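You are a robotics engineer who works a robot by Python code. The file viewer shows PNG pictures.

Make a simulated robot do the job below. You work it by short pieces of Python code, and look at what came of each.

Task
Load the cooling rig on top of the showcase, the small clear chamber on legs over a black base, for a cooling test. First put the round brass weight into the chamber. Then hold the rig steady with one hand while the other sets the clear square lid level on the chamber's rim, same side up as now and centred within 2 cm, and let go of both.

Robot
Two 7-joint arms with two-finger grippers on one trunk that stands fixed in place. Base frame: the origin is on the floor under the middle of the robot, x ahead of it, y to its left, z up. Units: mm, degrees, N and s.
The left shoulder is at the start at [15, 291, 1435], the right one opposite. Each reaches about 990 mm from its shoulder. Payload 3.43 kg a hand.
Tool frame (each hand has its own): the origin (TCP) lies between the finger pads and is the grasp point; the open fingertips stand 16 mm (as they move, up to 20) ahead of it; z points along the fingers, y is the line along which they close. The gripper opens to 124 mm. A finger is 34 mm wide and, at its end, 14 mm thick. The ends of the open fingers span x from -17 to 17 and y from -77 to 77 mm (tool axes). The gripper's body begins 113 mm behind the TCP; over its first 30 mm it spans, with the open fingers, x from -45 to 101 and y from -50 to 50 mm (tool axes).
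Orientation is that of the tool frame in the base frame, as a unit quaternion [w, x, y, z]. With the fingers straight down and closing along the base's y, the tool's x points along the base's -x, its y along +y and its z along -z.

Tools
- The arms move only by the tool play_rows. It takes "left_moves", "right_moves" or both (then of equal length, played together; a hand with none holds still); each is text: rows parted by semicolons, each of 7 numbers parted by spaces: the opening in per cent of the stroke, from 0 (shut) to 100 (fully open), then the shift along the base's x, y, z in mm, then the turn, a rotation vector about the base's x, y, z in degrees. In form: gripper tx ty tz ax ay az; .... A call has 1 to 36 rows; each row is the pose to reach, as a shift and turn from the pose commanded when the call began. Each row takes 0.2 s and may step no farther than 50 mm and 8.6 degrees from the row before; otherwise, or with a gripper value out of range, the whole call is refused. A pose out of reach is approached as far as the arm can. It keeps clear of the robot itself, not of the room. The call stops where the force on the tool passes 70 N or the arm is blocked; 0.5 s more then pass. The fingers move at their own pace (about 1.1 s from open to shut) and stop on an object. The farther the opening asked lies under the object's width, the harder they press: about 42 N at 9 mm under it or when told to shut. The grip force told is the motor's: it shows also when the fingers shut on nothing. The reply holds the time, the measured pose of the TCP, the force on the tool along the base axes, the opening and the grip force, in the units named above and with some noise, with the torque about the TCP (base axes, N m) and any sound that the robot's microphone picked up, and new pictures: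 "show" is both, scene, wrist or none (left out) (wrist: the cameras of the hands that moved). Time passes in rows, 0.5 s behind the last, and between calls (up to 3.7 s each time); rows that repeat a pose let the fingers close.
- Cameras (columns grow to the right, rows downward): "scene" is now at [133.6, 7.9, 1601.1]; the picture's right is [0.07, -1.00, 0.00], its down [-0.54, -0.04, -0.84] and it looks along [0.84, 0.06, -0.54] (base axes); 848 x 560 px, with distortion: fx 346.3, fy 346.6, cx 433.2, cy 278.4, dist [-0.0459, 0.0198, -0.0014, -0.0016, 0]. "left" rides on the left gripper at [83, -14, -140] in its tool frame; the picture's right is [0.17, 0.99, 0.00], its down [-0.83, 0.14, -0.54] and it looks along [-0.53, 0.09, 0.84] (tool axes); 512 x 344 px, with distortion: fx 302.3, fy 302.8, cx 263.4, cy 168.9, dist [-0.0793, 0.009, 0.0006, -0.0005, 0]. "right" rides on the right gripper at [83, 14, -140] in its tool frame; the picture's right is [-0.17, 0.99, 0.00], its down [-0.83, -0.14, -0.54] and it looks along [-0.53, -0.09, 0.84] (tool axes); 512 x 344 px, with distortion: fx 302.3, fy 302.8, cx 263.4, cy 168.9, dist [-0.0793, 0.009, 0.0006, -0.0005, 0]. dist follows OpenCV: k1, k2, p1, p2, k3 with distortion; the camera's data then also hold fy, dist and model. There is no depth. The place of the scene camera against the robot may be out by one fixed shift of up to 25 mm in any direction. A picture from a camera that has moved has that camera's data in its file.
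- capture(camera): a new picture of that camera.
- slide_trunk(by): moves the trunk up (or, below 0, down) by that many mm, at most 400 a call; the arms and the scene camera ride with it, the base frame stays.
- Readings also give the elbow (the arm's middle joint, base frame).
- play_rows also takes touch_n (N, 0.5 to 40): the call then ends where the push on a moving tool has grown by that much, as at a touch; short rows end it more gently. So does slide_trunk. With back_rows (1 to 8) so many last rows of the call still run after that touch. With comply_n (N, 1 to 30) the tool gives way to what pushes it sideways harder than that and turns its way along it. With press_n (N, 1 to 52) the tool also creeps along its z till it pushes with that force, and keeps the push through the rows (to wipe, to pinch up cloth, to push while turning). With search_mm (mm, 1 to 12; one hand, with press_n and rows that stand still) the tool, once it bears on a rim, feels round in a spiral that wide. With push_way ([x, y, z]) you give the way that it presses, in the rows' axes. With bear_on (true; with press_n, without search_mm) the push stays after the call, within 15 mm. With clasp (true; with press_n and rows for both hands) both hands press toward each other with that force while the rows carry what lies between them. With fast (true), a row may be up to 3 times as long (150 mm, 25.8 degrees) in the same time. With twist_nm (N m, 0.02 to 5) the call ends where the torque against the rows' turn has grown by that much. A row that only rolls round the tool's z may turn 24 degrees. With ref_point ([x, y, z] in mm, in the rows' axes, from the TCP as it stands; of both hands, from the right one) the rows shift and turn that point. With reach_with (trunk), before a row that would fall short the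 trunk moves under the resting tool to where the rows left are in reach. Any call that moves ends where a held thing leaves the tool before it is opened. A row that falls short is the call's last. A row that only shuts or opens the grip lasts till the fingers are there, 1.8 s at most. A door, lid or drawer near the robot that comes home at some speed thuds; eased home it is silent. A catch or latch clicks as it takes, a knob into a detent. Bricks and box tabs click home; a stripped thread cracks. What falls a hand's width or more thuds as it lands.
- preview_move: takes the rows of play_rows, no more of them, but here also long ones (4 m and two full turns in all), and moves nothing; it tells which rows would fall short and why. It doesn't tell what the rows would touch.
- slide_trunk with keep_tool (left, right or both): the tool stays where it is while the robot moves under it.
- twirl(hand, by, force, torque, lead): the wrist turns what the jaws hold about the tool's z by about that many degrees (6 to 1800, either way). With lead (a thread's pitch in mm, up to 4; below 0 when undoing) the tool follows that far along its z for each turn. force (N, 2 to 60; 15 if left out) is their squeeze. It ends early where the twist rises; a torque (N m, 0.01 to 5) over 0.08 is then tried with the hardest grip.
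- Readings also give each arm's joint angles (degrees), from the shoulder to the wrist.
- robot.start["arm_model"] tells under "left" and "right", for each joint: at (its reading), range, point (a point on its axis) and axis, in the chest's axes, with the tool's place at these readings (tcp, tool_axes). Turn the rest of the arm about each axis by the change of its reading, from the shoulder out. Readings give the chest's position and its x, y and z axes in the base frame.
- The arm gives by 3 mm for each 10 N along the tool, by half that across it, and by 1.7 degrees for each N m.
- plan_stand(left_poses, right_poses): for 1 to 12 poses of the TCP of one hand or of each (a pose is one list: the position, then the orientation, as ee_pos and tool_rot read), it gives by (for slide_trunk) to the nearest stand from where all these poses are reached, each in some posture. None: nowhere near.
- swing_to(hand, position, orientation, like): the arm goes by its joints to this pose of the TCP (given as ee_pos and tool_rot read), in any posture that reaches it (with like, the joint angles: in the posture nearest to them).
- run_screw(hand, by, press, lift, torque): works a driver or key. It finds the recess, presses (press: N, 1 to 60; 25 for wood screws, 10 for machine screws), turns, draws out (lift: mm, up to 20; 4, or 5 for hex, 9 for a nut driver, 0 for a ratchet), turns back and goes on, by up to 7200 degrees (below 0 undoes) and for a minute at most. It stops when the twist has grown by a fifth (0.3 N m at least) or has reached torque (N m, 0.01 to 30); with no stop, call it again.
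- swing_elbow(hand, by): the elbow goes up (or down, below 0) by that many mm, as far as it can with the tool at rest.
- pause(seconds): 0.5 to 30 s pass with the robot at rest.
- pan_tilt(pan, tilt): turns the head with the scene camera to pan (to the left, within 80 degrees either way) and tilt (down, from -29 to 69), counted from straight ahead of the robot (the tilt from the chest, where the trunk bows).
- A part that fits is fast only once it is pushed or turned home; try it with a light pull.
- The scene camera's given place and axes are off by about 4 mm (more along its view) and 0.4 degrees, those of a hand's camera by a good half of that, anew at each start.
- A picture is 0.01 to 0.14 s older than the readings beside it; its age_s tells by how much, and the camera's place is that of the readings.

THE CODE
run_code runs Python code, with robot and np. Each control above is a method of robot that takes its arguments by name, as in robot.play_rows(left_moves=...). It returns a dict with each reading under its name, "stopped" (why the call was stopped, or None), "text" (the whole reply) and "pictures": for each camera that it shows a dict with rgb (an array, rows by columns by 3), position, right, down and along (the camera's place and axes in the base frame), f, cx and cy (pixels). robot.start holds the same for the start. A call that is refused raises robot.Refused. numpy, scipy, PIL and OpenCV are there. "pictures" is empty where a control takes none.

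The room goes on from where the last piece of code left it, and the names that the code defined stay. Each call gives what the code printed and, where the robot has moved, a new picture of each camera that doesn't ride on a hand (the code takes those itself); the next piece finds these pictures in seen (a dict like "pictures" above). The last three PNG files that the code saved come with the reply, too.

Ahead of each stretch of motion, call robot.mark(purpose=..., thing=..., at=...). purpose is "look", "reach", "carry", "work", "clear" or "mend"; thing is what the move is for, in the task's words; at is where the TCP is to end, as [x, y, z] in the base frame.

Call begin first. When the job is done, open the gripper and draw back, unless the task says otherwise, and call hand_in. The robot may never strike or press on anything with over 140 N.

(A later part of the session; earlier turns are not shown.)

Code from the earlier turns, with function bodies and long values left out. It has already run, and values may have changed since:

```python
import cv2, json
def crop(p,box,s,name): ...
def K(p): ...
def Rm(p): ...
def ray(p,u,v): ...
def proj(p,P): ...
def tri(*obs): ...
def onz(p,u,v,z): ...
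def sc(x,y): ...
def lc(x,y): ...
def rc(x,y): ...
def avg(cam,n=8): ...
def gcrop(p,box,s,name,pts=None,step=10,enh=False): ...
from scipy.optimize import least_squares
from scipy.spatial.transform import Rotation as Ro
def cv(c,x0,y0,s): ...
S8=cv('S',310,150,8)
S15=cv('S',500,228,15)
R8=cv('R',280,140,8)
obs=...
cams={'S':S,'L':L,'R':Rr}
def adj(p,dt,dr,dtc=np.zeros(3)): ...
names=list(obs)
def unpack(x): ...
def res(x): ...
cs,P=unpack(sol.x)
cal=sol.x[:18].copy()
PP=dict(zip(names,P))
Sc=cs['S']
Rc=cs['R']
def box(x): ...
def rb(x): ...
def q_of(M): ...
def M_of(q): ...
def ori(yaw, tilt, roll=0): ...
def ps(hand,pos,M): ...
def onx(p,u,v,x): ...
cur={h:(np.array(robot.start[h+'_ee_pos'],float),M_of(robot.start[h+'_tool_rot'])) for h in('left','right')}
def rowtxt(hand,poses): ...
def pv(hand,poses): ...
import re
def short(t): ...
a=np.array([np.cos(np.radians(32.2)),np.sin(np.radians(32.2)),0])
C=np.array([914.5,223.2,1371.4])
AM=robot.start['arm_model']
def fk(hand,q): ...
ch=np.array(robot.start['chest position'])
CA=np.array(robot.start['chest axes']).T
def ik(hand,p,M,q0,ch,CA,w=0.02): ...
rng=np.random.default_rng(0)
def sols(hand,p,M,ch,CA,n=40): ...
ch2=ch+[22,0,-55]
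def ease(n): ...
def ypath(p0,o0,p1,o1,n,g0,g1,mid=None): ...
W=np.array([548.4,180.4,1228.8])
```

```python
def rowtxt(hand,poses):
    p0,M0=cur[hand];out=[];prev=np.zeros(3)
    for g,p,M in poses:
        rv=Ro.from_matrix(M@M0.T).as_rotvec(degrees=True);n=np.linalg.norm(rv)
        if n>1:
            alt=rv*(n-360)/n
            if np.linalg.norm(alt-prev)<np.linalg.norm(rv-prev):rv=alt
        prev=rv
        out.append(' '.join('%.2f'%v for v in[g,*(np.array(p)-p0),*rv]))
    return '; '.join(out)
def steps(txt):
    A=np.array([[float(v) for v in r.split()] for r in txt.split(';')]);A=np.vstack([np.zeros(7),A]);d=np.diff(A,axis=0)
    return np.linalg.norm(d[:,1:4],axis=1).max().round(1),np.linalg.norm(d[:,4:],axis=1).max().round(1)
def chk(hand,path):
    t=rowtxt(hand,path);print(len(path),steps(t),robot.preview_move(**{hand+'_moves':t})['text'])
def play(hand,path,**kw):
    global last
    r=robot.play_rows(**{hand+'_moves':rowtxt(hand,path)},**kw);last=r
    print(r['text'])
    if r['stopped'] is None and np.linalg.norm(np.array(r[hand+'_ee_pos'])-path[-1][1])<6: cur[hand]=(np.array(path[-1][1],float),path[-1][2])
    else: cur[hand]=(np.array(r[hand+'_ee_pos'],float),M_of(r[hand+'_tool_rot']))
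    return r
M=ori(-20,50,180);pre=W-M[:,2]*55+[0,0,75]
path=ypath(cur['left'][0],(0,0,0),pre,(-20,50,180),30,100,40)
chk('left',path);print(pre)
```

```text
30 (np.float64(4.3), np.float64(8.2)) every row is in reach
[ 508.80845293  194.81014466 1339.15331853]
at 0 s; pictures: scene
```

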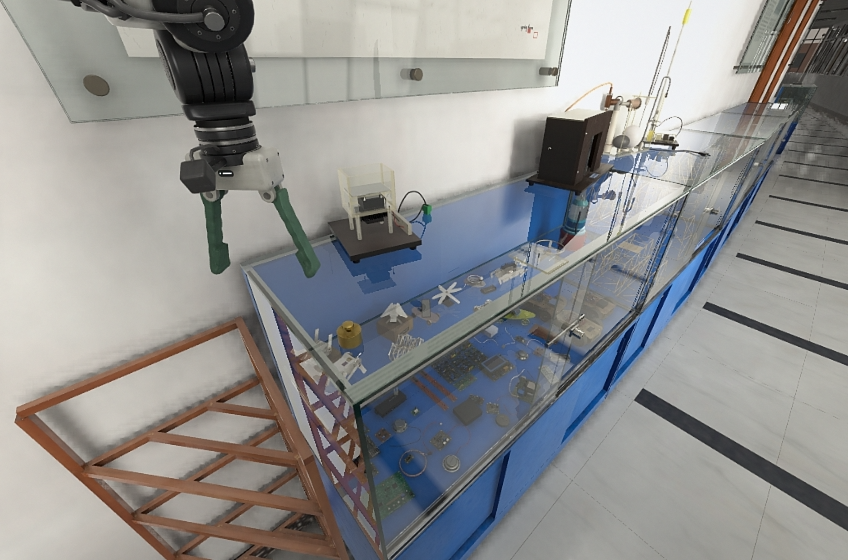

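```python
robot.mark(purpose='reach',thing='round brass weight',at=[550,180,1241])
r=play('left',path)
r=robot.slide_trunk(by=-60);print(r['text'])
def sync(r):
    for h in cur: cur[h]=(np.array(r[h+'_ee_pos'],float),M_of(r[h+'_tool_rot']))
sync(r)
L1=avg('left');S1=avg('scene');R1=avg('right')
gcrop(L1,(0,0,512,344),2.5,'a.png',proj(L1,[W,[548.7,180.5,1216.1],cur['left'][0]]))
gcrop(R1,(0,0,512,344),2.5,'b.png')
```

```text
clock: 6.4
left_ee_pos: [508.6, 194.3, 1339.2]
left_tool_rot: [0.072, 0.893, -0.157, 0.416]
left_wrist_force: [-0.4, 0.8, -0.2]
left_moment: [0.0, 0.01, 0.0]
left_finger_gap: 50.7
left_finger_force: 0.1
left_joint angles: [146.5, 43.7, -119.9, 138.0, -52.7, -22.0, -19.3]
left_elbow: [229.0, 535.8, 1641.9]
right_ee_pos: [347.2, -68.8, 1641.8]
right_tool_rot: [-0.001, 0.001, 1.0, 0.001]
right_wrist_force: [-0.7, 0.5, -0.5]
right_moment: [0.0, -0.01, 0.02]
right_finger_gap: 124.0
right_finger_force: 0.1
right_joint angles: [165.9, 7.9, -126.6, 71.5, 67.9, 115.2, -64.2]
right_elbow: [184.6, -318.8, 1781.2]
left joints allow a turn about the tool's z of: [150.0, -190.0]
trunk travel left (down, up): [-579.0, 12.0]
chest position: [-4.8, -0.3, 1438.8]
chest axes: [[0.9865, 0.0, -0.1636], [0.0, 1.0, 0.0], [0.1636, 0.0, 0.9865]]
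head pan, tilt: [4.0, 33.0]
clock: 7.7
left_ee_pos: [512.3, 193.5, 1259.3]
left_tool_rot: [0.078, 0.9, -0.157, 0.399]
left_wrist_force: [0.1, 0.4, -0.1]
left_moment: [0.02, -0.02, 0.0]
left_finger_gap: 50.7
left_finger_force: 0.0
left_joint angles: [133.1, 48.1, -86.1, 143.8, -78.3, -20.7, -13.0]
left_elbow: [311.3, 555.4, 1479.8]
right_ee_pos: [401.0, -69.8, 1530.9]
right_tool_rot: [-0.071, 0.0, 0.997, 0.0]
right_wrist_force: [0.2, -0.9, 0.5]
right_moment: [-0.03, -0.02, 0.0]
right_finger_gap: 124.0
right_finger_force: 0.1
right_joint angles: [169.4, 8.6, -125.3, 73.2, 68.3, 115.1, -62.2]
right_elbow: [266.9, -320.4, 1686.7]
trunk travel left (down, up): [-519.0, 72.0]
chest position: [33.6, 0.2, 1377.1]
chest axes: [[0.9383, 0.0, -0.3457], [0.0, 1.0, 0.0], [0.3457, 0.0, 0.9383]]
head pan, tilt: [4.0, 33.0]
the right hand was carried 53.0 mm aside
at 8 s; pictures: scene, a.png, b.png
```

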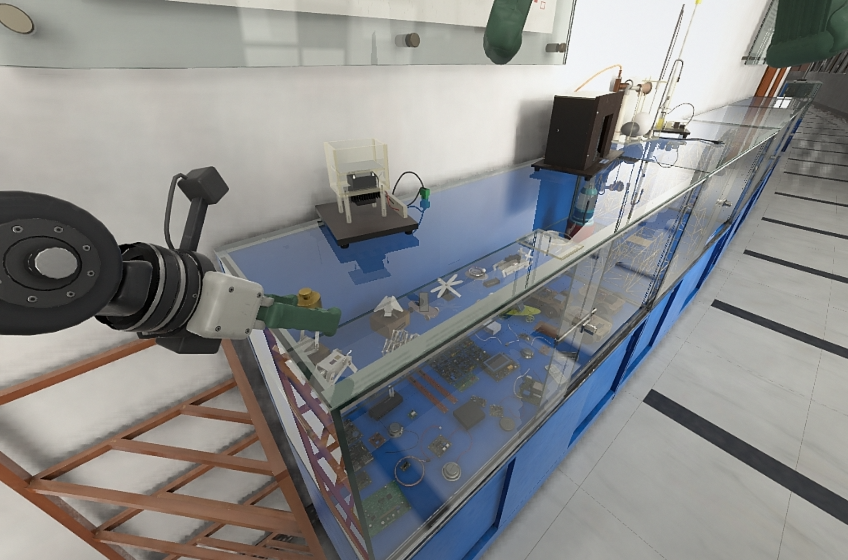

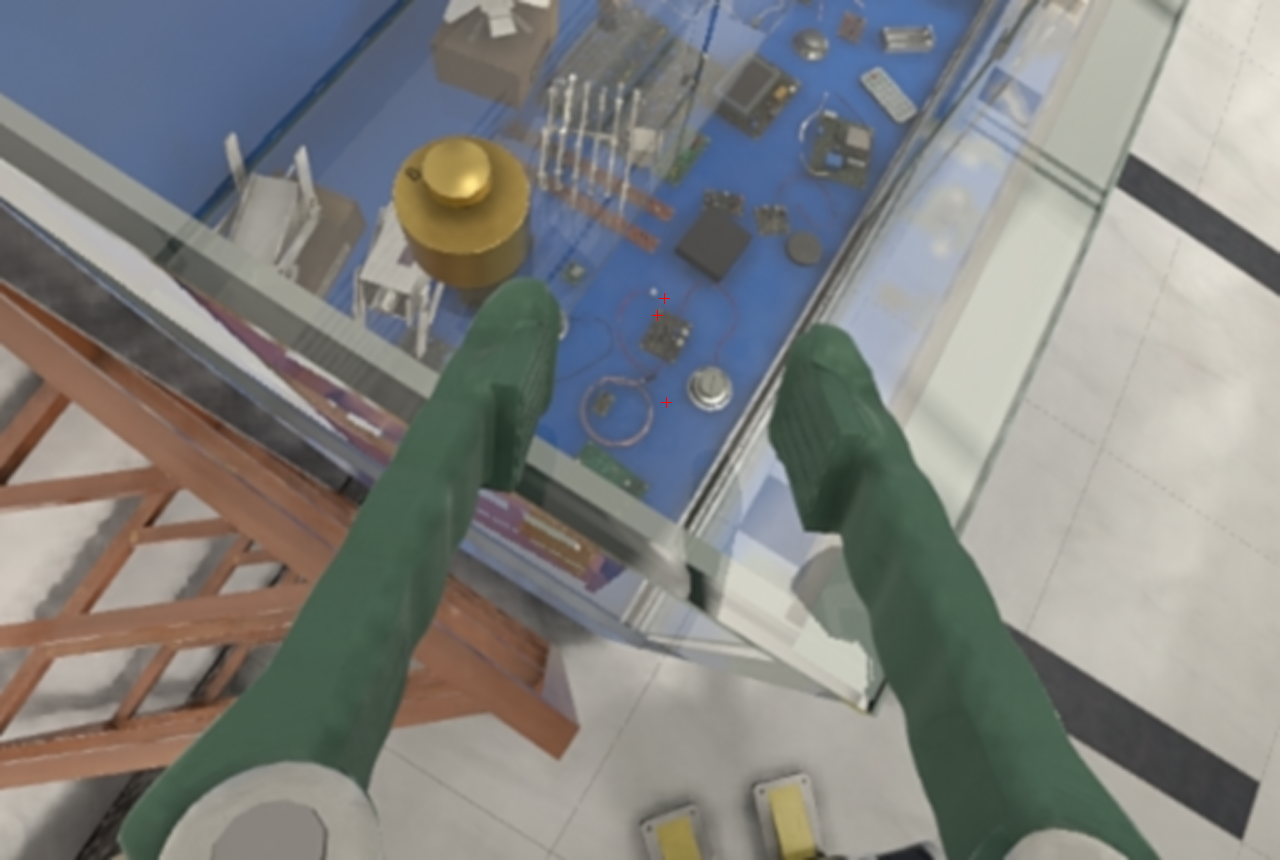

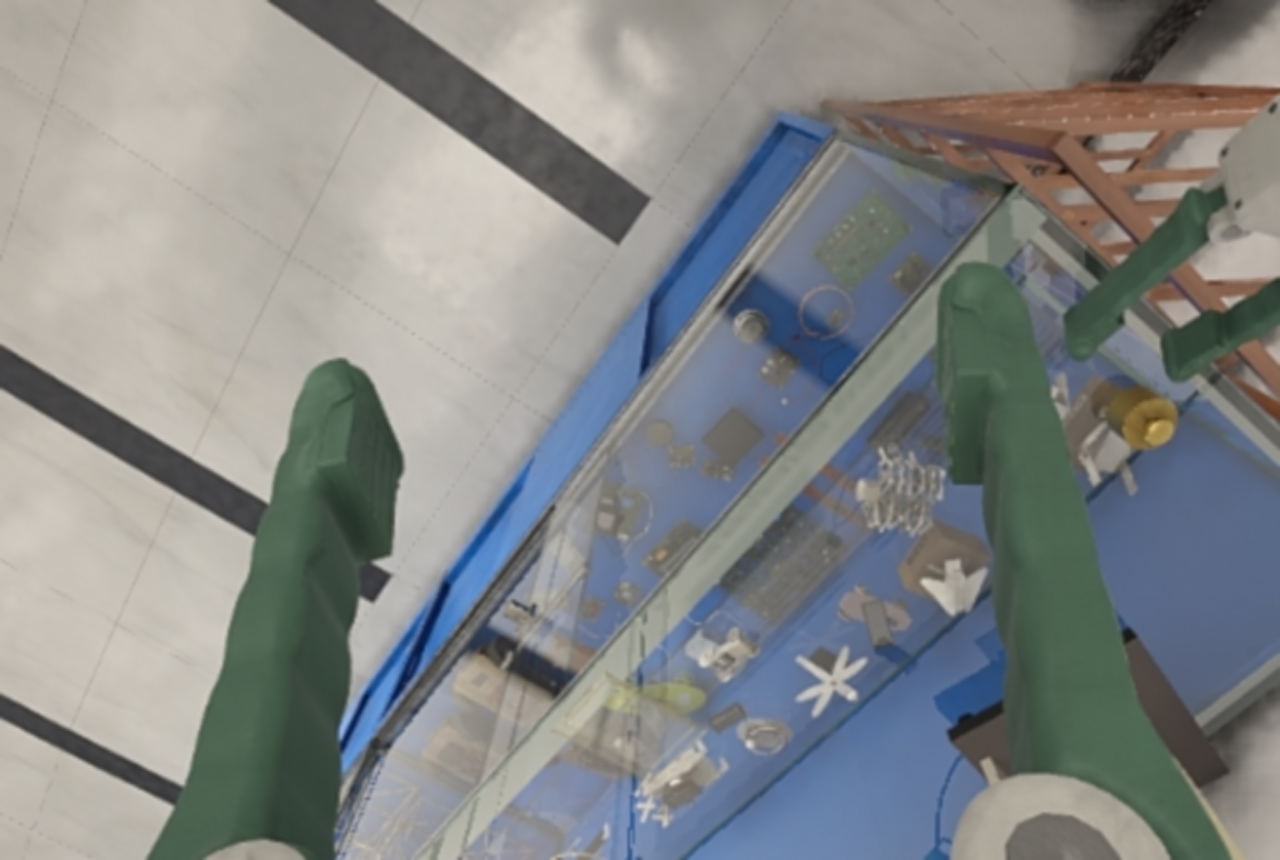

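```python
print(r['stopped'])
gcrop(L1,(70,0,400,200),4,'a.png')
gcrop(S1,(300,125,440,265),8,'b.png')
gcrop(R1,(200,60,512,344),4,'c.png')
print({k:v for k,v in S1.items() if k!='rgb'})
print(tri((L1,457/2.5-.5,171/2.5-.5),(R1,1158/2.5-.5,430/2.5-.5)))
for n in['dot','disc','chip','p1']:print(n,((proj(L1,PP[n])[0]+.5)*2.5).round())
```

```text
None
{'position': array([ 192.4,    7.9, 1533.1]), 'right': array([ 0.0704, -0.9975,  0.0001]), 'down': array([-0.5423, -0.0384, -0.8393]), 'along': array([ 0.8372,  0.0591, -0.5437]), 'f': 346.3, 'cx': 433.2, 'cy': 278.4, 'fy': 346.6, 'dist': array([-0.0459,  0.0198, -0.0014, -0.0016,  0.    ]), 'model': 'radial', 'age_s': 0.072}
(array([ 596.2,  227.9, 1232.3]), [2.5, 2.5])
dot [649. 294.]
disc [799. 249.]
chip [599. 405.]
p1 [223. 140.]
at 8 s; pictures: a.png, b.png, c.png
```

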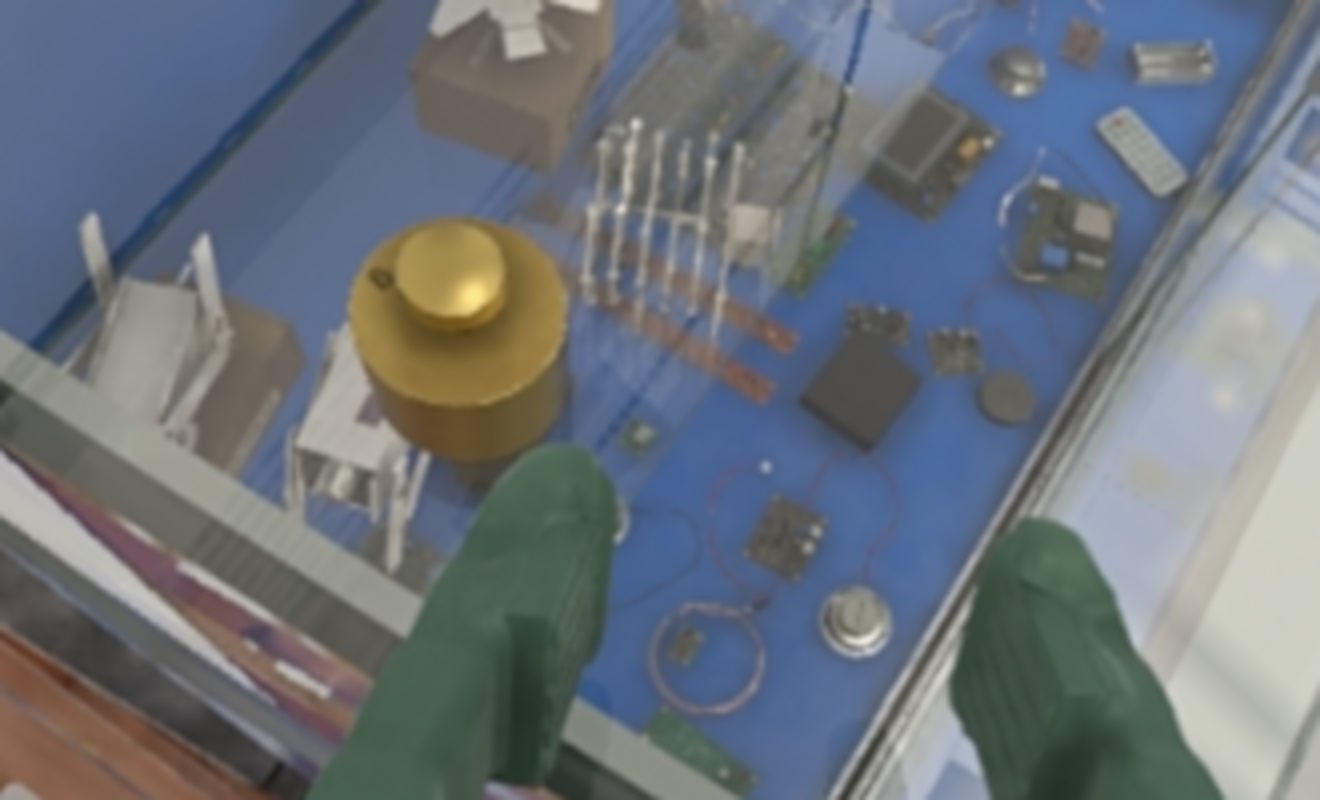

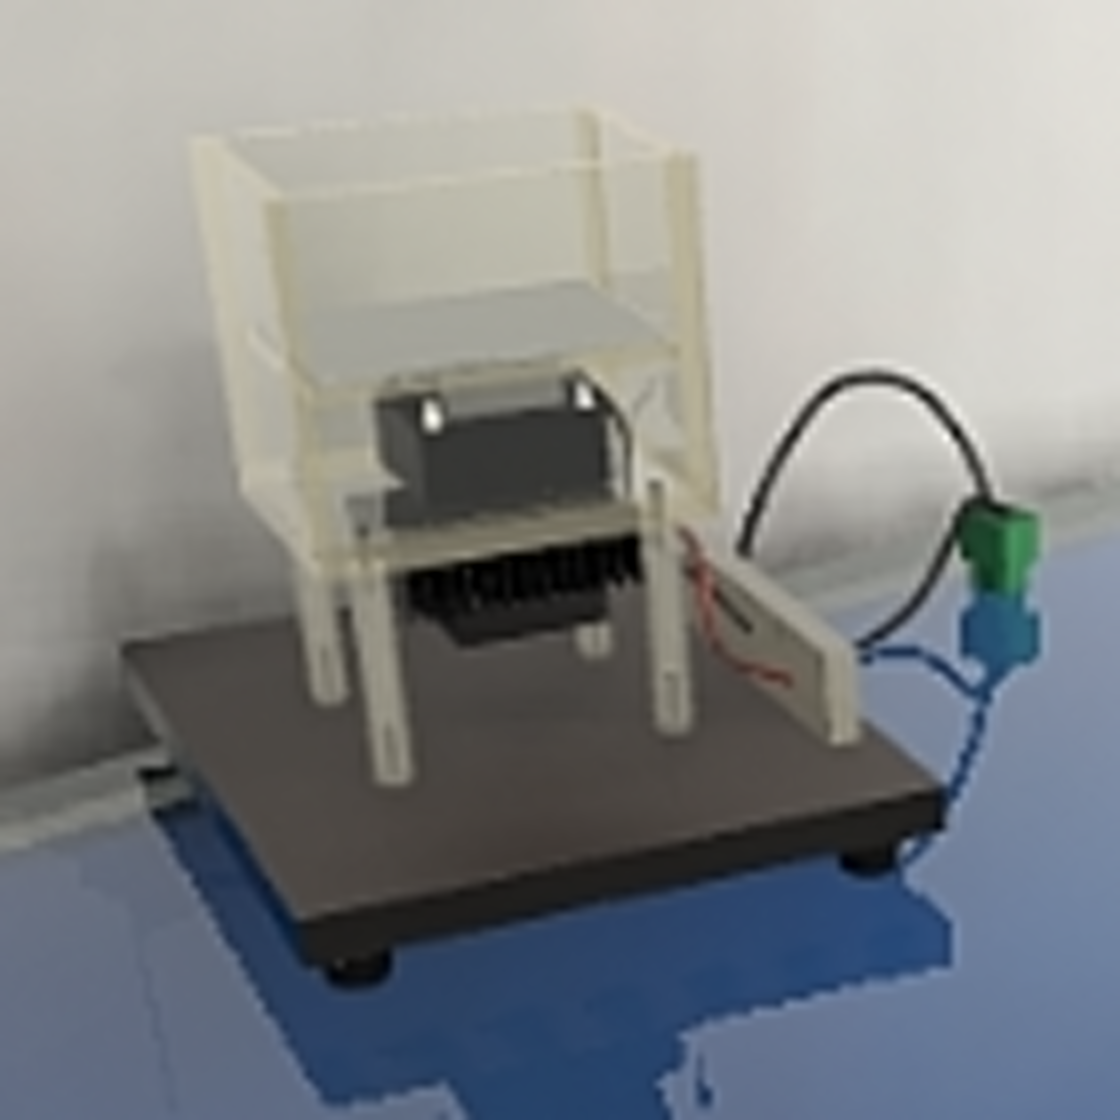

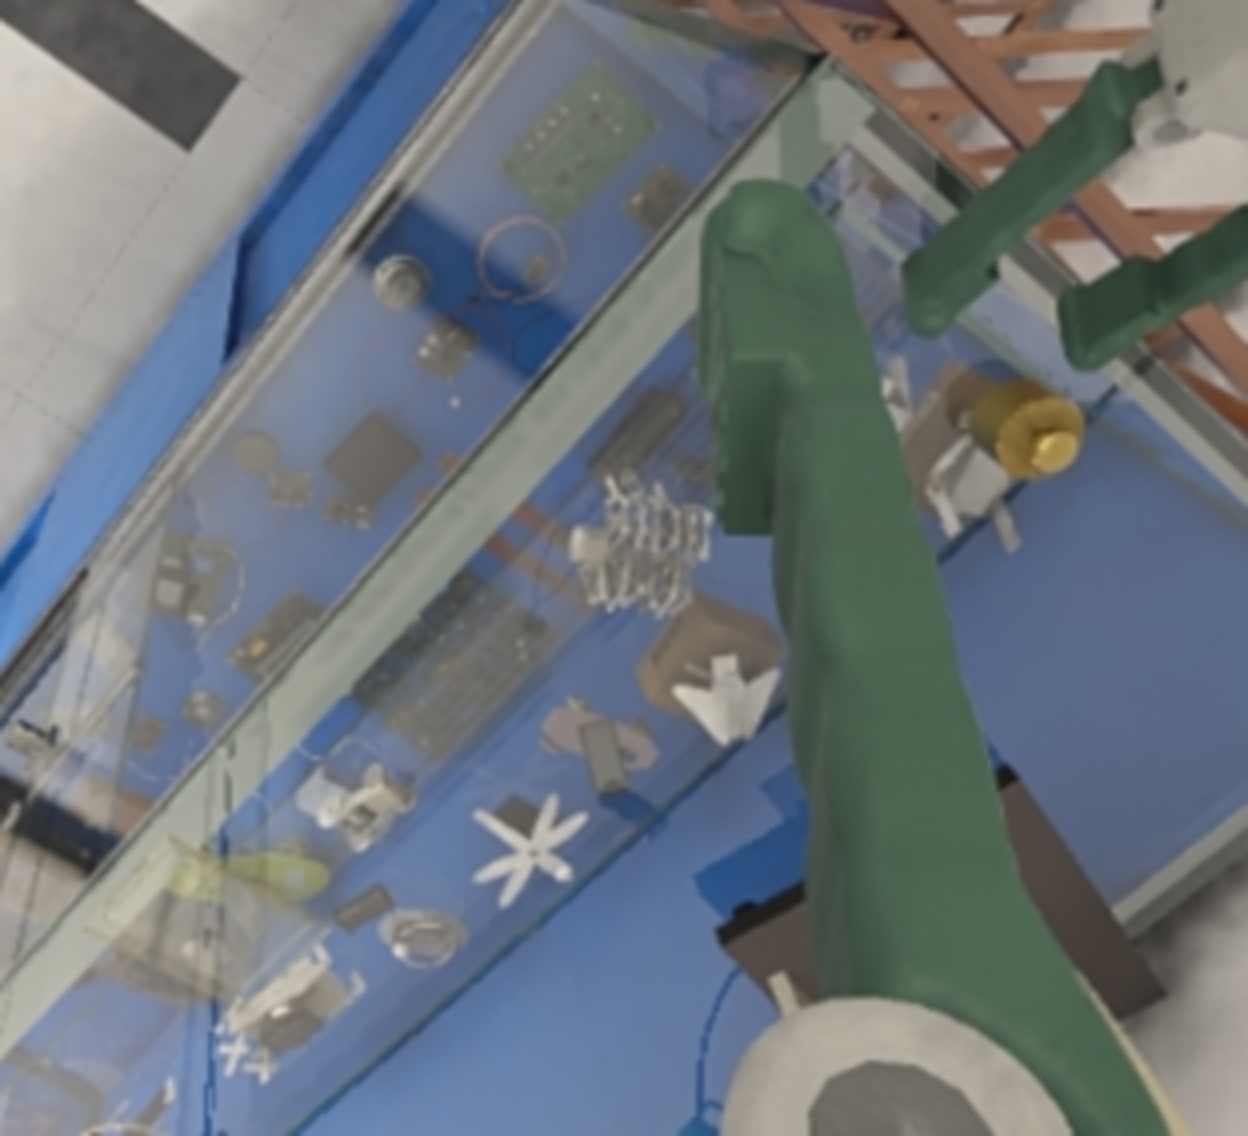

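```python
S1=avg('scene',24);R1=avg('right',24)
gcrop(S1,(280,250,560,510),4,'a.png')
gcrop(S1,(515,215,595,275),15,'b.png')
gcrop(R1,(205,250,305,330),12,'c.png',enh=True)
```

```text
at 8 s; pictures: a.png, b.png, c.png
```

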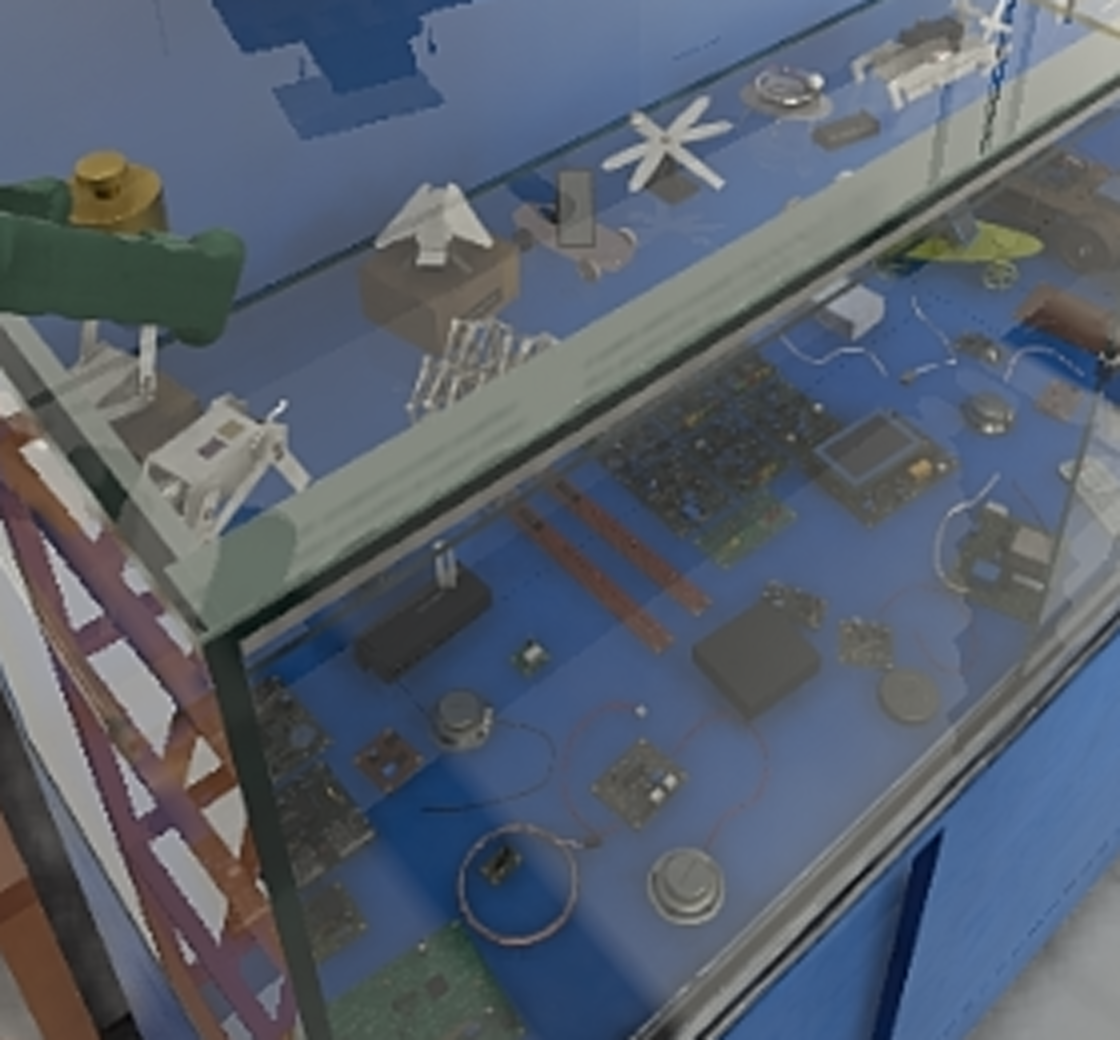

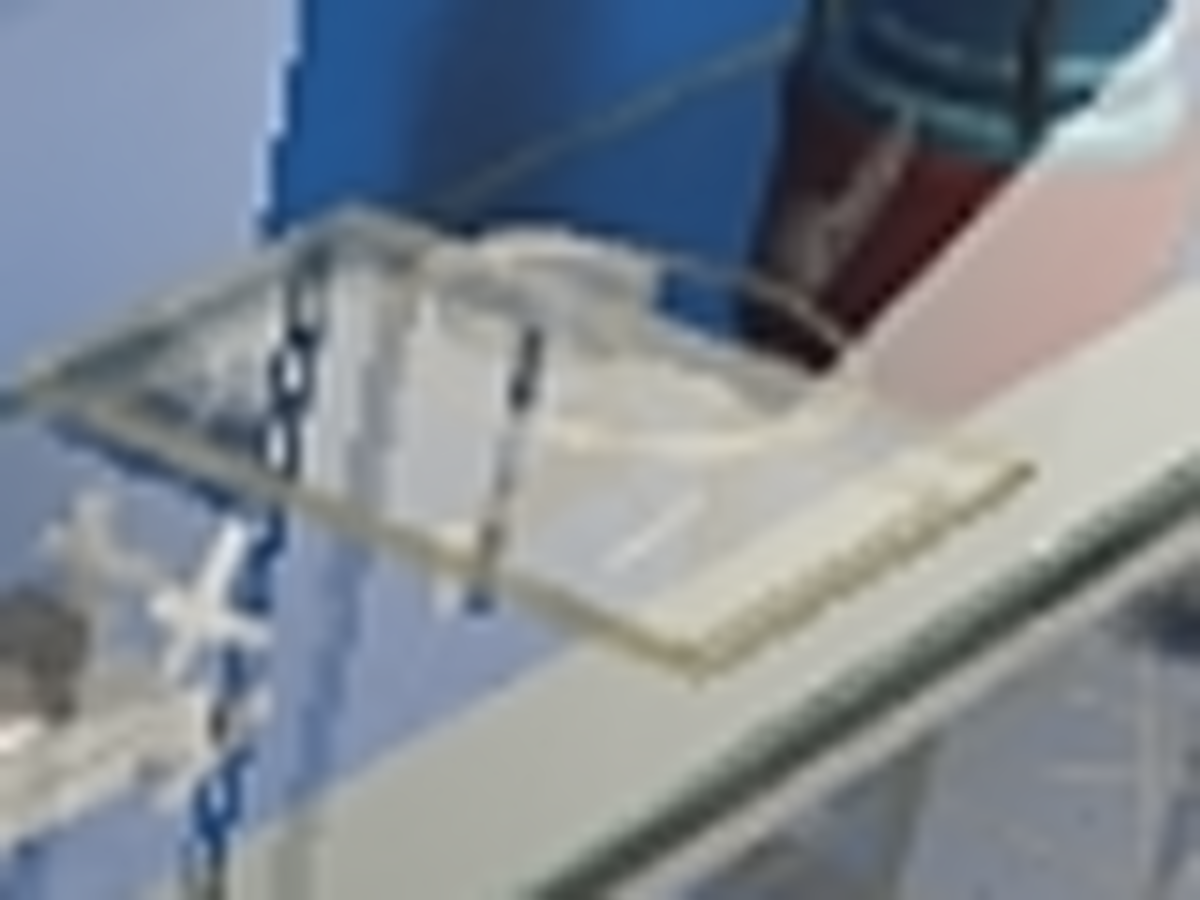

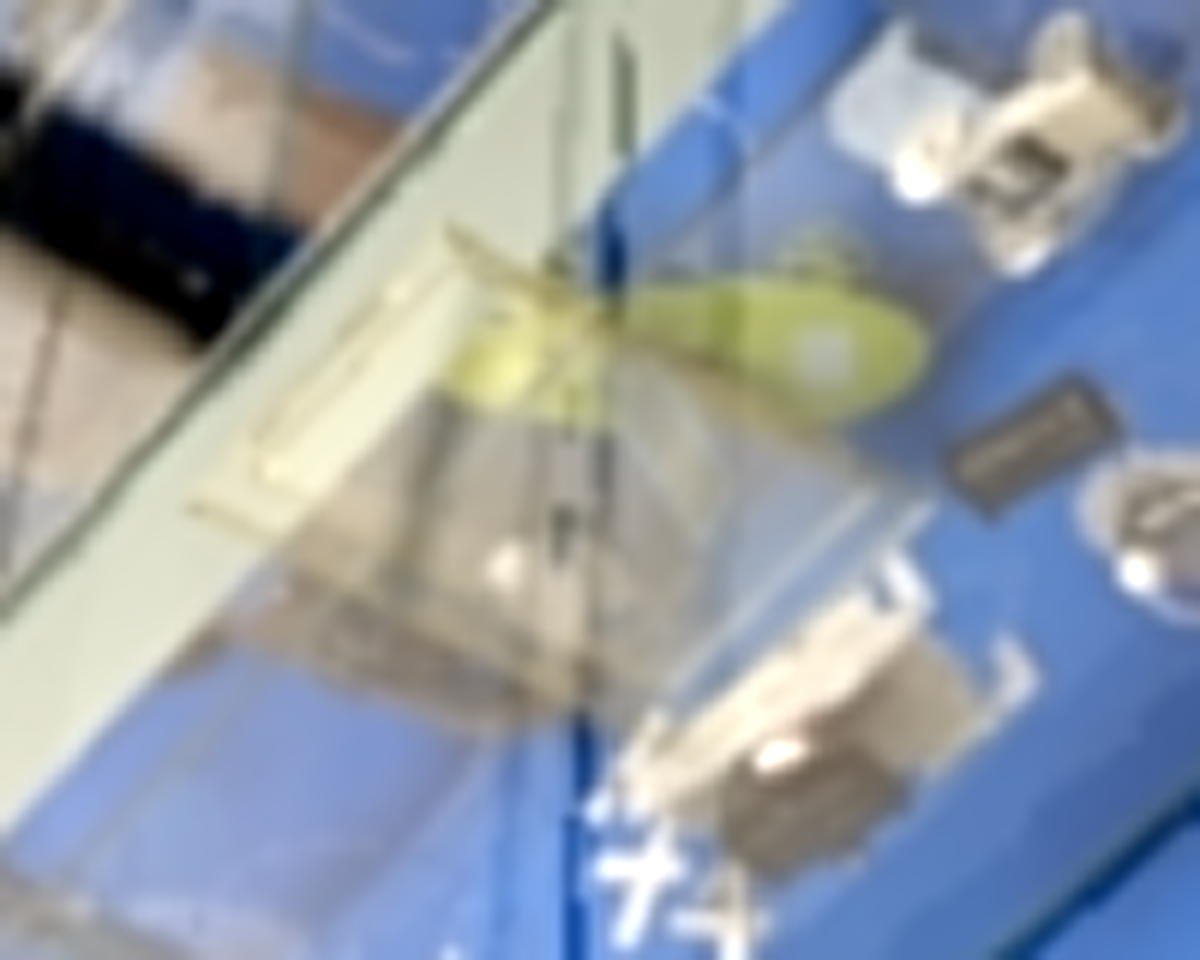

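```python
l1=cv('L1',70,0,4);s18=cv('S1',300,125,8);r14=cv('R1',200,60,4);s14=cv('S1',280,250,4);s115=cv('S1',515,215,15);r112=cv('R1',205,250,12)
cams.update(L1=L1,S1=S1,R1=R1)
def add(n,*o): obs.setdefault(n,[]).extend(o)
add('dot',l1(766,467),r14(455,402),s14(641,711))
add('disc',l1(1006,398),r14(255,453),s14(910,695))
add('chip',l1(686,647),r14(536,268),s14(501,863))
add('star',r14(531,851),s14(666,140))
add('tab',r14(603,758),s14(576,208))
add('nose',l1(525,46),r14(725,664),s14(431,258))
add('wr',r14(673,689),s14(494,245));add('wl',r14(780,668),s14(375,246))
add('p1',l1(90,215),r14(1014,549));add('p2',l1(205,236))
add('bFL',s18(299,922),r14(1018,780));add('bFR',s18(944,788),r14(722,946));add('bBL',s18(117,645),r14(1167,994))
add('lFL',s18(393,778));add('lBL',s18(329,699));add('lFR',s18(674,728))
add('cnear',s14(200,640),r14(826,53))
add('plug',s18(1001,545))
add('knob1',l1(451,272),r14(1054,451),s14(100,168))
add('wtop1',l1(458,311),r14(1041,437))
add('lidN',s115(705,655),r112(447,235));add('lidR',s115(1035,458),r112(190,515))
add('lidL',s115(12,385),r112(940,505),S15(125,405));add('lidF',s115(357,203))
add('cBL',S8(218,152),s18(188,137));add('cBR',S8(574,101),s18(592,104));add('cFR',S8(674,165),s18(697,152));add('cFL',S8(298,218),s18(264,200))
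add('plate',S8(800,680),R8(722,845),s18(845,742),r14(778,977))
def calp(p,x=None,kind=None):
    x=cal if x is None else x
    o={'S':3,'L':9,'R':15}[kind]
    return adj(p,x[0:3] if kind=='S' else np.zeros(3),x[o+3:o+6],x[o:o+3])
def bundle(show=()):
    global cal,PP,cs,names
    names=list(obs)
    P0=np.array([PP[n] if n in PP else (tri(*[(cams[c],u,v) for c,u,v in obs[n]])[0] if len(obs[n])>1 else onz(cams[obs[n][0][0]],*obs[n][0][1:],1200)) for n in names])
    bycam={}
    for i,n in enumerate(names):
        for c,u,v in obs[n]: bycam.setdefault(c,[]).append((i,u,v))
    def res(x):
        P=x[21:].reshape(-1,3);Q=dict(zip(names,P))
        r=[x[0:3]/15,x[3:6]/[2,2,4],x[6:9]/.25,x[9:12]/[1.3,1.3,2.4],x[12:15]/.16,x[15:18]/[1.3,1.3,2.4],x[18:21]/.16]
        for c,l in bycam.items():
            l=np.array(l);r.append(((proj(calp(cams[c],x,c[0]),P[l[:,0].astype(int)])-l[:,1:])/.45).ravel())
        r.append((Q['tip']-[556.6,222,1321])/2.5)
        for grp in(['bFL','bFR','bBL','lFL','lBL','lFR','plate'],['cBL','cBR','cFR','cFL'],['lidN','lidR','lidL','lidF'],['knob','knob1'],['wtop','wtop1'],['cfar','cnear']):
            z=np.array([Q[n][2] for n in grp]);r.append((z-z.mean())/.6)
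        for g in(['cBL','cBR','cFR','cFL'],['lidN','lidR','lidF','lidL']):
            A,B,C_,D_=[Q[n] for n in g];r.append((A+C_-B-D_)/.5);r.append([(np.linalg.norm(A-C_)-np.linalg.norm(B-D_))/.5])
        r.append(((Q['cBL']+Q['cFR']-Q['lBL']-Q['lFR'])[:2]/2)/2.)
        return np.concatenate(r)
    s=least_squares(res,np.r_[cal if len(cal)==21 else np.zeros(21),P0.ravel()],loss='soft_l1',max_nfev=40)
    cal=s.x[:21];PP=dict(zip(names,s.x[21:].reshape(-1,3)));cs={c:calp(cams[c],cal,c[0]) for c in cams}
    sd=np.sqrt(np.diag(np.linalg.inv(s.jac.T@s.jac)))[21:].reshape(-1,3)
    print(cal.round(2),s.cost)
    for i,n in enumerate(names):
        e=max(np.abs(proj(cs[c],PP[n])[0]-[u,v]).max() for c,u,v in obs[n])
        if not show or n in show or e>1: print(n,PP[n].round(1),sd[i].round(1),round(e,1))
bundle()
def rect(g):
    A,B,C_,D_=[PP[n] for n in g];print(((A+B+C_+D_)/4).round(1),np.linalg.norm(B-A).round(1),np.linalg.norm(D_-A).round(1),np.degrees(np.arctan2(*(D_-A+C_-B)[1::-1])).round(1))
rect(['cFL','cFR','cBR','cBL']);rect(['lidN','lidR','lidF','lidL'])
```

```text
[  5.67   8.2  -14.32  -0.12   0.1    0.68  -0.26  -0.17   0.15  -2.6   -1.29   1.11  -0.02   0.01   0.32   0.82  -2.24   1.27   0.06   0.06   0.44] 50.19793052962565
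dot [817.1  35.9 597.3] [2.8 1.4 6.3] 0.3
disc [ 842.1 -163.8  599.5] [3.2 2.6 6.3] 0.4
star [1064.    35.3  942.1] [6.5 1.9 5.8] 0.9
tab [984.5  95.8 933.2] [3.8 1.4 4.2] 0.4
nose [888.8 180.8 958. ] [3.3 0.9 4. ] 0.6
wr [905.4 142.4 958.8] [3.3 1.1 4. ] 0.4
wl [901.2 220.5 958. ] [3.3 1.  4. ] 0.6
bFL [ 780.9  240.1 1223. ] [2.1 1.  2.3] 0.6
bFR [ 868.2   94.9 1223.7] [2.9 1.4 2.3] 0.9
bBL [ 953.   347.7 1223.5] [3.3 1.5 2.3] 0.4
lFL [ 864.1  240.  1223.8] [2.7 1.2 2.3] 0.3
lBL [ 918.2  273.6 1223.8] [3.2 1.4 2.3] 0.4
lFR [ 904.1  173.  1223.8] [2.8 1.3 2.3] 0.5
cfar [ 778.7  498.7 1194.7] [3.6 2.6 3.1] 0.3
knob [ 548.1  178.5 1230.9] [1.1 0.7 2.2] 0.1
wtop [ 548.6  178.7 1218.7] [1.1 0.7 2.3] 0.1
cnear [ 428.2  144.  1194.9] [1.5 1.1 3. ] 0.8
tip [ 556.6  219.9 1324.3] [1.8 1.4 2.2] 0.6
lidN [ 769.4 -182.1 1206.8] [3.1 2.1 2.9] 0.8
lidR [ 828.  -240.3 1206.7] [3.7 2.6 2.9] 0.8
plug [1093.9  100.2 1213.1] [6.4 2.1 3.6] 0.1
p1 [807.  366.3 984.7] [3.5 1.5 4.5] 0.8
p2 [792.  324.6 983. ] [3.9 1.2 5.5] 1.1
chip [694.6 123.3 596.4] [2.1 1.1 6.3] 0.5
knob1 [ 595.9  230.  1230.8] [1.3 0.5 2.2] 0.4
wtop1 [ 595.6  230.2 1218.9] [1.3 0.5 2.3] 0.1
lidL [ 843.5 -107.4 1206.5] [3.5 1.9 2.9] 1.0
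lidF [ 902.2 -165.5 1206.6] [3.9 2.4 2.9] 0.2
cBL [ 913.8  288.3 1373.9] [4.5 1.8 2. ] 0.7
cBR [ 971.5  197.6 1373.9] [3.8 1.8 2. ] 0.2
cFR [ 907.8  157.  1373.9] [4.5 1.7 2. ] 0.3
cFL [ 850.   247.6 1373.9] [3.2 1.6 2. ] 0.3
plate [ 897.   125.4 1223.6] [2.9 1.4 2.3] 0.7
[ 910.8  222.6 1373.9] 107.5 75.6 32.5
[ 835.8 -173.8 1206.7] 82.6 105.2 45.3
at 8 s; pictures: none, as the robot has not moved
```

```python
def ypr(M):
    z=M[:,2];y=np.degrees(np.arctan2(z[1],z[0]));t=np.degrees(np.arccos(-z[2]))
    Rr_=ori(y,t).T@M;return np.array([y,t,np.degrees(np.arctan2(Rr_[1,0],Rr_[0,0]))%360])
G=np.array([596,230,1244.5])
path=ypath(cur['left'][0],ypr(cur['left'][1]),G,(-10,50,180),9,38,33,mid=[545,241,1275])
chk('left',path)
robot.mark(purpose='reach',thing='round brass weight',at=G.tolist())
r=play('left',path)
L2=avg('left');S2=avg('scene');R2=avg('right')
cams.update(L2=L2,S2=S2,R2=R2)
pts=[PP['knob1'],PP['wtop1'],cur['left'][0]]
gcrop(L2,(180,80,350,230),7,'a.png',proj(calp(L2,kind='L'),pts))
gcrop(S2,(260,255,350,335),12,'b.png',proj(calp(S2,kind='S'),pts))
gcrop(R2,(420,120,512,210),11,'c.png',proj(calp(R2,kind='R'),pts))
```

```text
9 (np.float64(12.3), np.float64(1.4)) every row is in reach
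clock: 10.0
left_ee_pos: [596.7, 230.7, 1243.0]
left_tool_rot: [0.036, 0.904, -0.078, 0.419]
left_wrist_force: [0.6, 0.3, 0.0]
left_moment: [0.03, 0.01, 0.01]
left_finger_gap: 43.1
left_finger_force: 0.1
left_joint angles: [134.9, 46.5, -99.2, 130.8, -71.5, -29.5, -17.6]
left_elbow: [317.1, 546.6, 1486.3]
right_ee_pos: [403.8, -69.5, 1529.5]
right_tool_rot: [-0.073, -0.001, 0.997, 0.0]
right_wrist_force: [0.2, -0.2, 0.0]
right_moment: [-0.03, -0.01, -0.03]
right_finger_gap: 124.0
right_finger_force: 0.0
right_joint angles: [169.3, 8.6, -125.3, 73.1, 68.2, 115.2, -62.3]
right_elbow: [269.8, -320.0, 1689.5]
left joints allow a turn about the tool's z of: [150.0, -190.0]
trunk travel left (down, up): [-519.0, 72.0]
chest position: [36.5, 0.1, 1377.2]
chest axes: [[0.9377, 0.0, -0.3476], [0.0, 1.0, 0.0], [0.3476, 0.0, 0.9377]]
head pan, tilt: [4.0, 33.0]
at 10 s; pictures: scene, a.png, b.png, c.png
```

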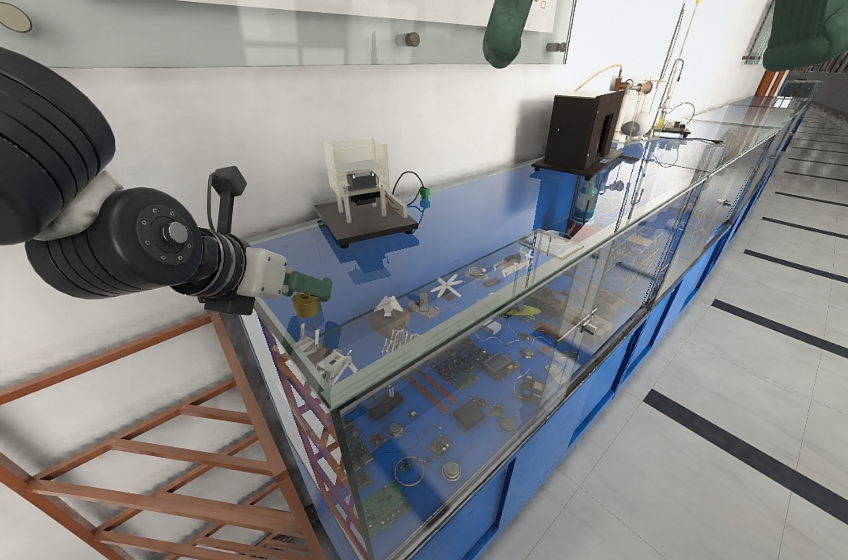

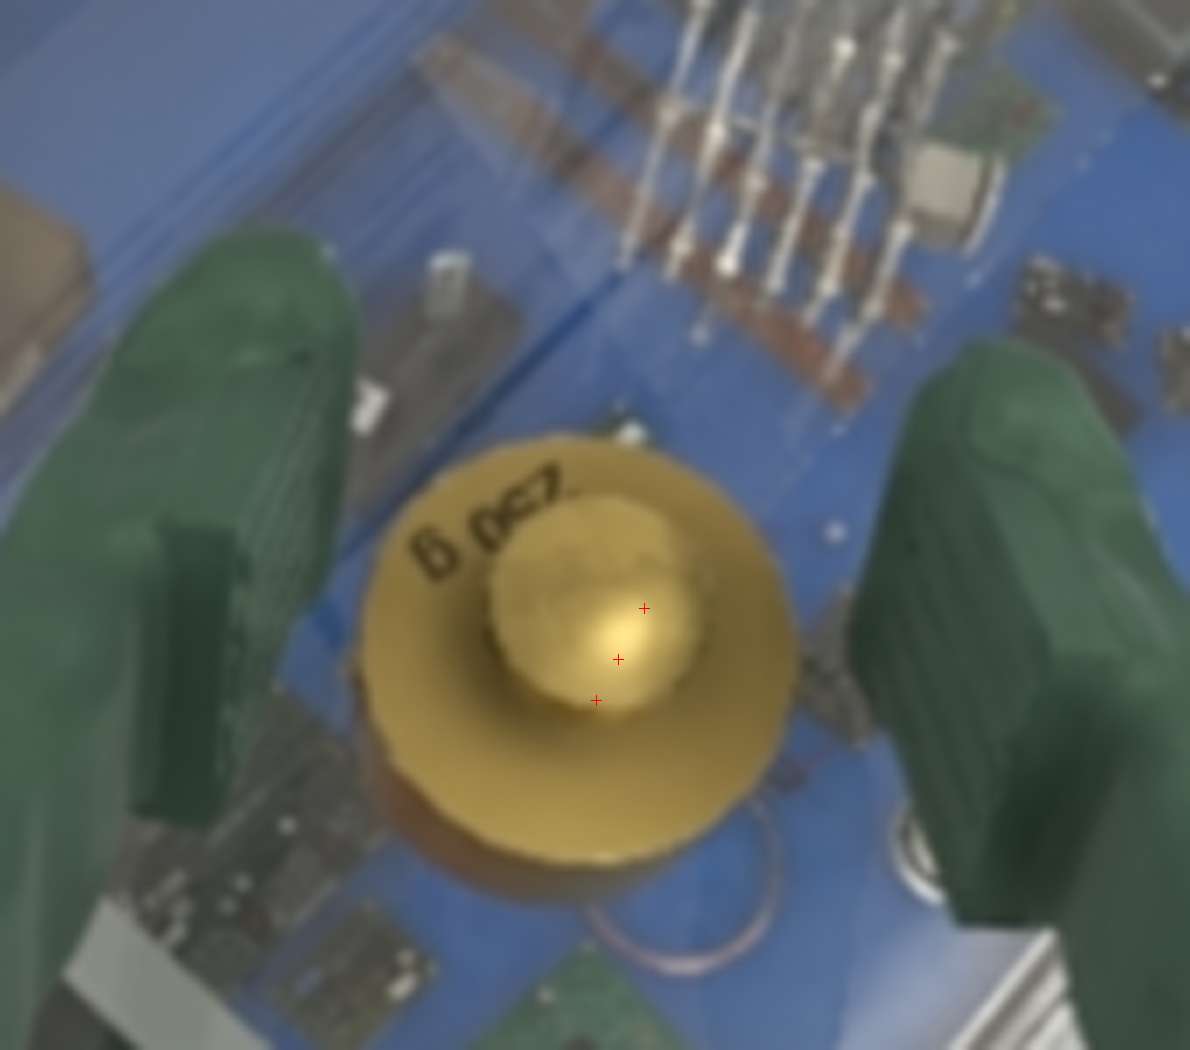

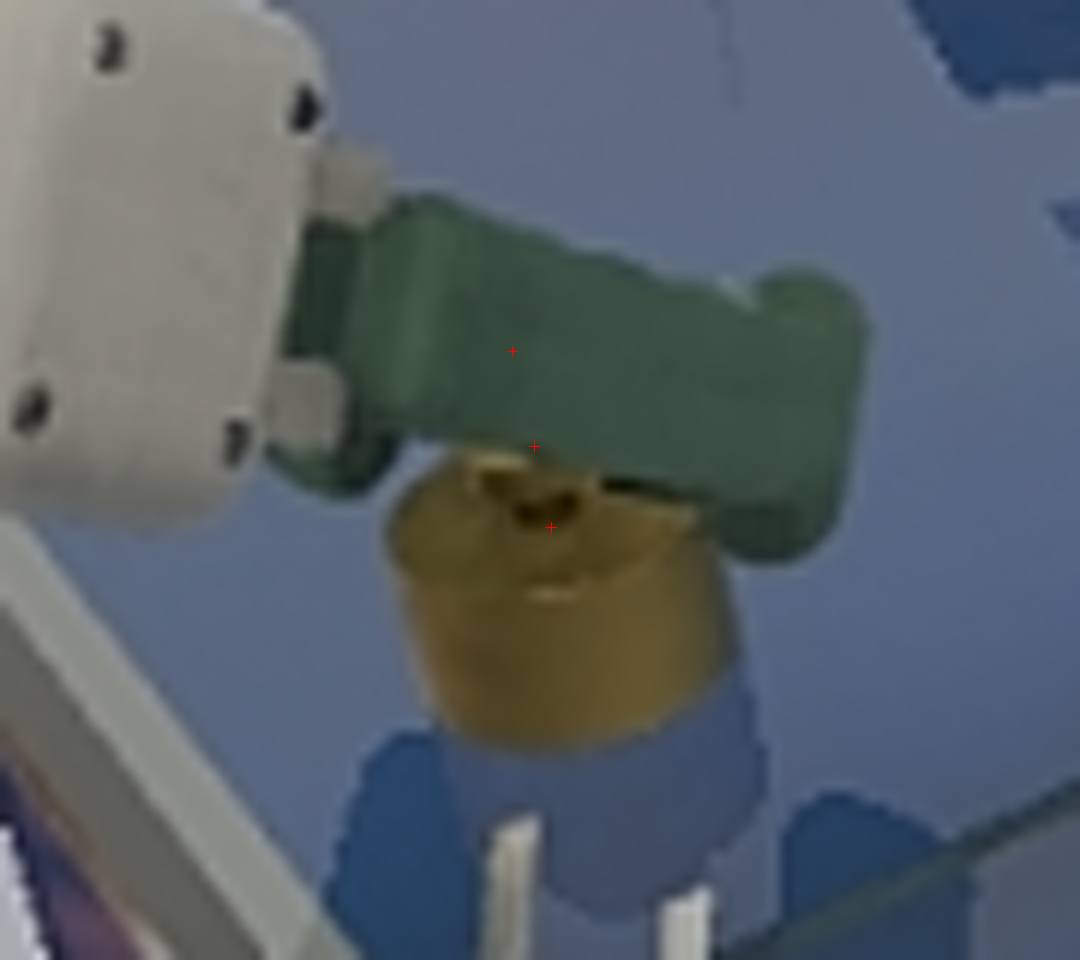

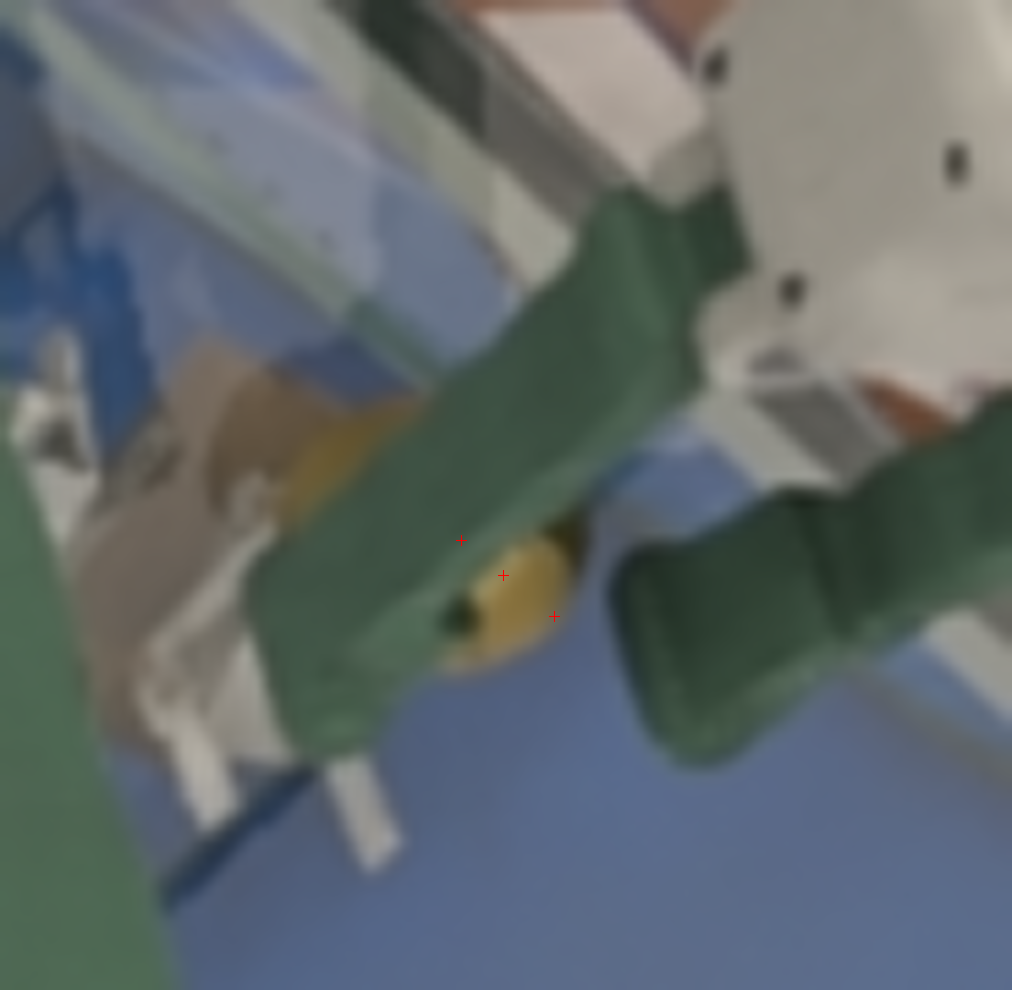

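```python
l2=cv('L2',180,80,7);s2=cv('S2',260,255,12)
L2c=calp(L2,kind='L');S2c=calp(S2,kind='S')
print(tri((L2c,*l2(580,650)[1:]),(S2c,*s2(545,520)[1:])),tri((L2,*l2(580,650)[1:]),(S2c,*s2(545,520)[1:])))
Tm=np.array(r['left_ee_pos']);Mm=M_of(r['left_tool_rot'])
for z in(1216,1219,1222):
    e=[onz(L2c,*l2(*q)[1:],z) for q in[(361,650),(799,650),(575,434),(585,867)]]
    k=onz(L2c,*l2(597,604)[1:],z+12)
    print(z,np.mean(e,0),np.linalg.norm(e[0]-e[1]),np.linalg.norm(e[2]-e[3]),k,(Mm.T@(k-Tm)).round(1))
# pad corners in tool frame, assuming x=+-15.5
def ontool(p,uv,T,M,ax,val):
    o,d=ray(p,*uv);o=M.T@(o-T);d=M.T@d;return (o+d*(val-o[ax])/d[ax]).round(1)
for cam in(L2,L2c):
    print([ontool(cam,l2(*q)[1:],Tm,Mm,0,x) for q,x in[((232,527),15),((310,360),15),((1045,650),15),((975,445),15),((208,828),-15),((955,922),-15),((850,630),-15)]])
```

```text
(array([ 599.8,  232. , 1217.5]), [1.0, 1.0]) (array([ 597.3,  230.1, 1219.7]), [1.5, 1.5])
1216 [ 601.175  230.8   1216.   ] 39.20816241549713 39.924553848477736 [ 601.5  231.  1228. ] [-8.4 -1.1 13.3]
1219 [ 600.325  231.25  1219.   ] 38.61049080237131 39.22499203314136 [ 600.5  231.5 1231. ] [-6.8 -1.4 10.5]
1222 [ 599.475  231.675 1222.   ] 37.90844233149129 38.525446136287634 [ 599.6  231.9 1234. ] [-5.2 -1.7  7.8]
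[array([ 15. , -25.7, -23.7]), array([ 15. , -23.6,   1. ]), array([ 15. ,  26.6, -24.5]), array([15. , 26.5,  3.8]), array([-15. , -26.2, -16.3]), array([-15. ,  30. , -15.9]), array([-15. ,  26.1,  23.8])]
[array([ 15. , -28.4, -22.2]), array([ 15. , -26.4,   2.6]), array([ 15. ,  24.1, -22.4]), array([15. , 23.9,  5.9]), array([-15. , -28.8, -14.8]), array([-15. ,  27.5, -13.9]), array([-15. ,  23.5,  25.9])]
at 10 s; pictures: none, as the robot has not moved
```

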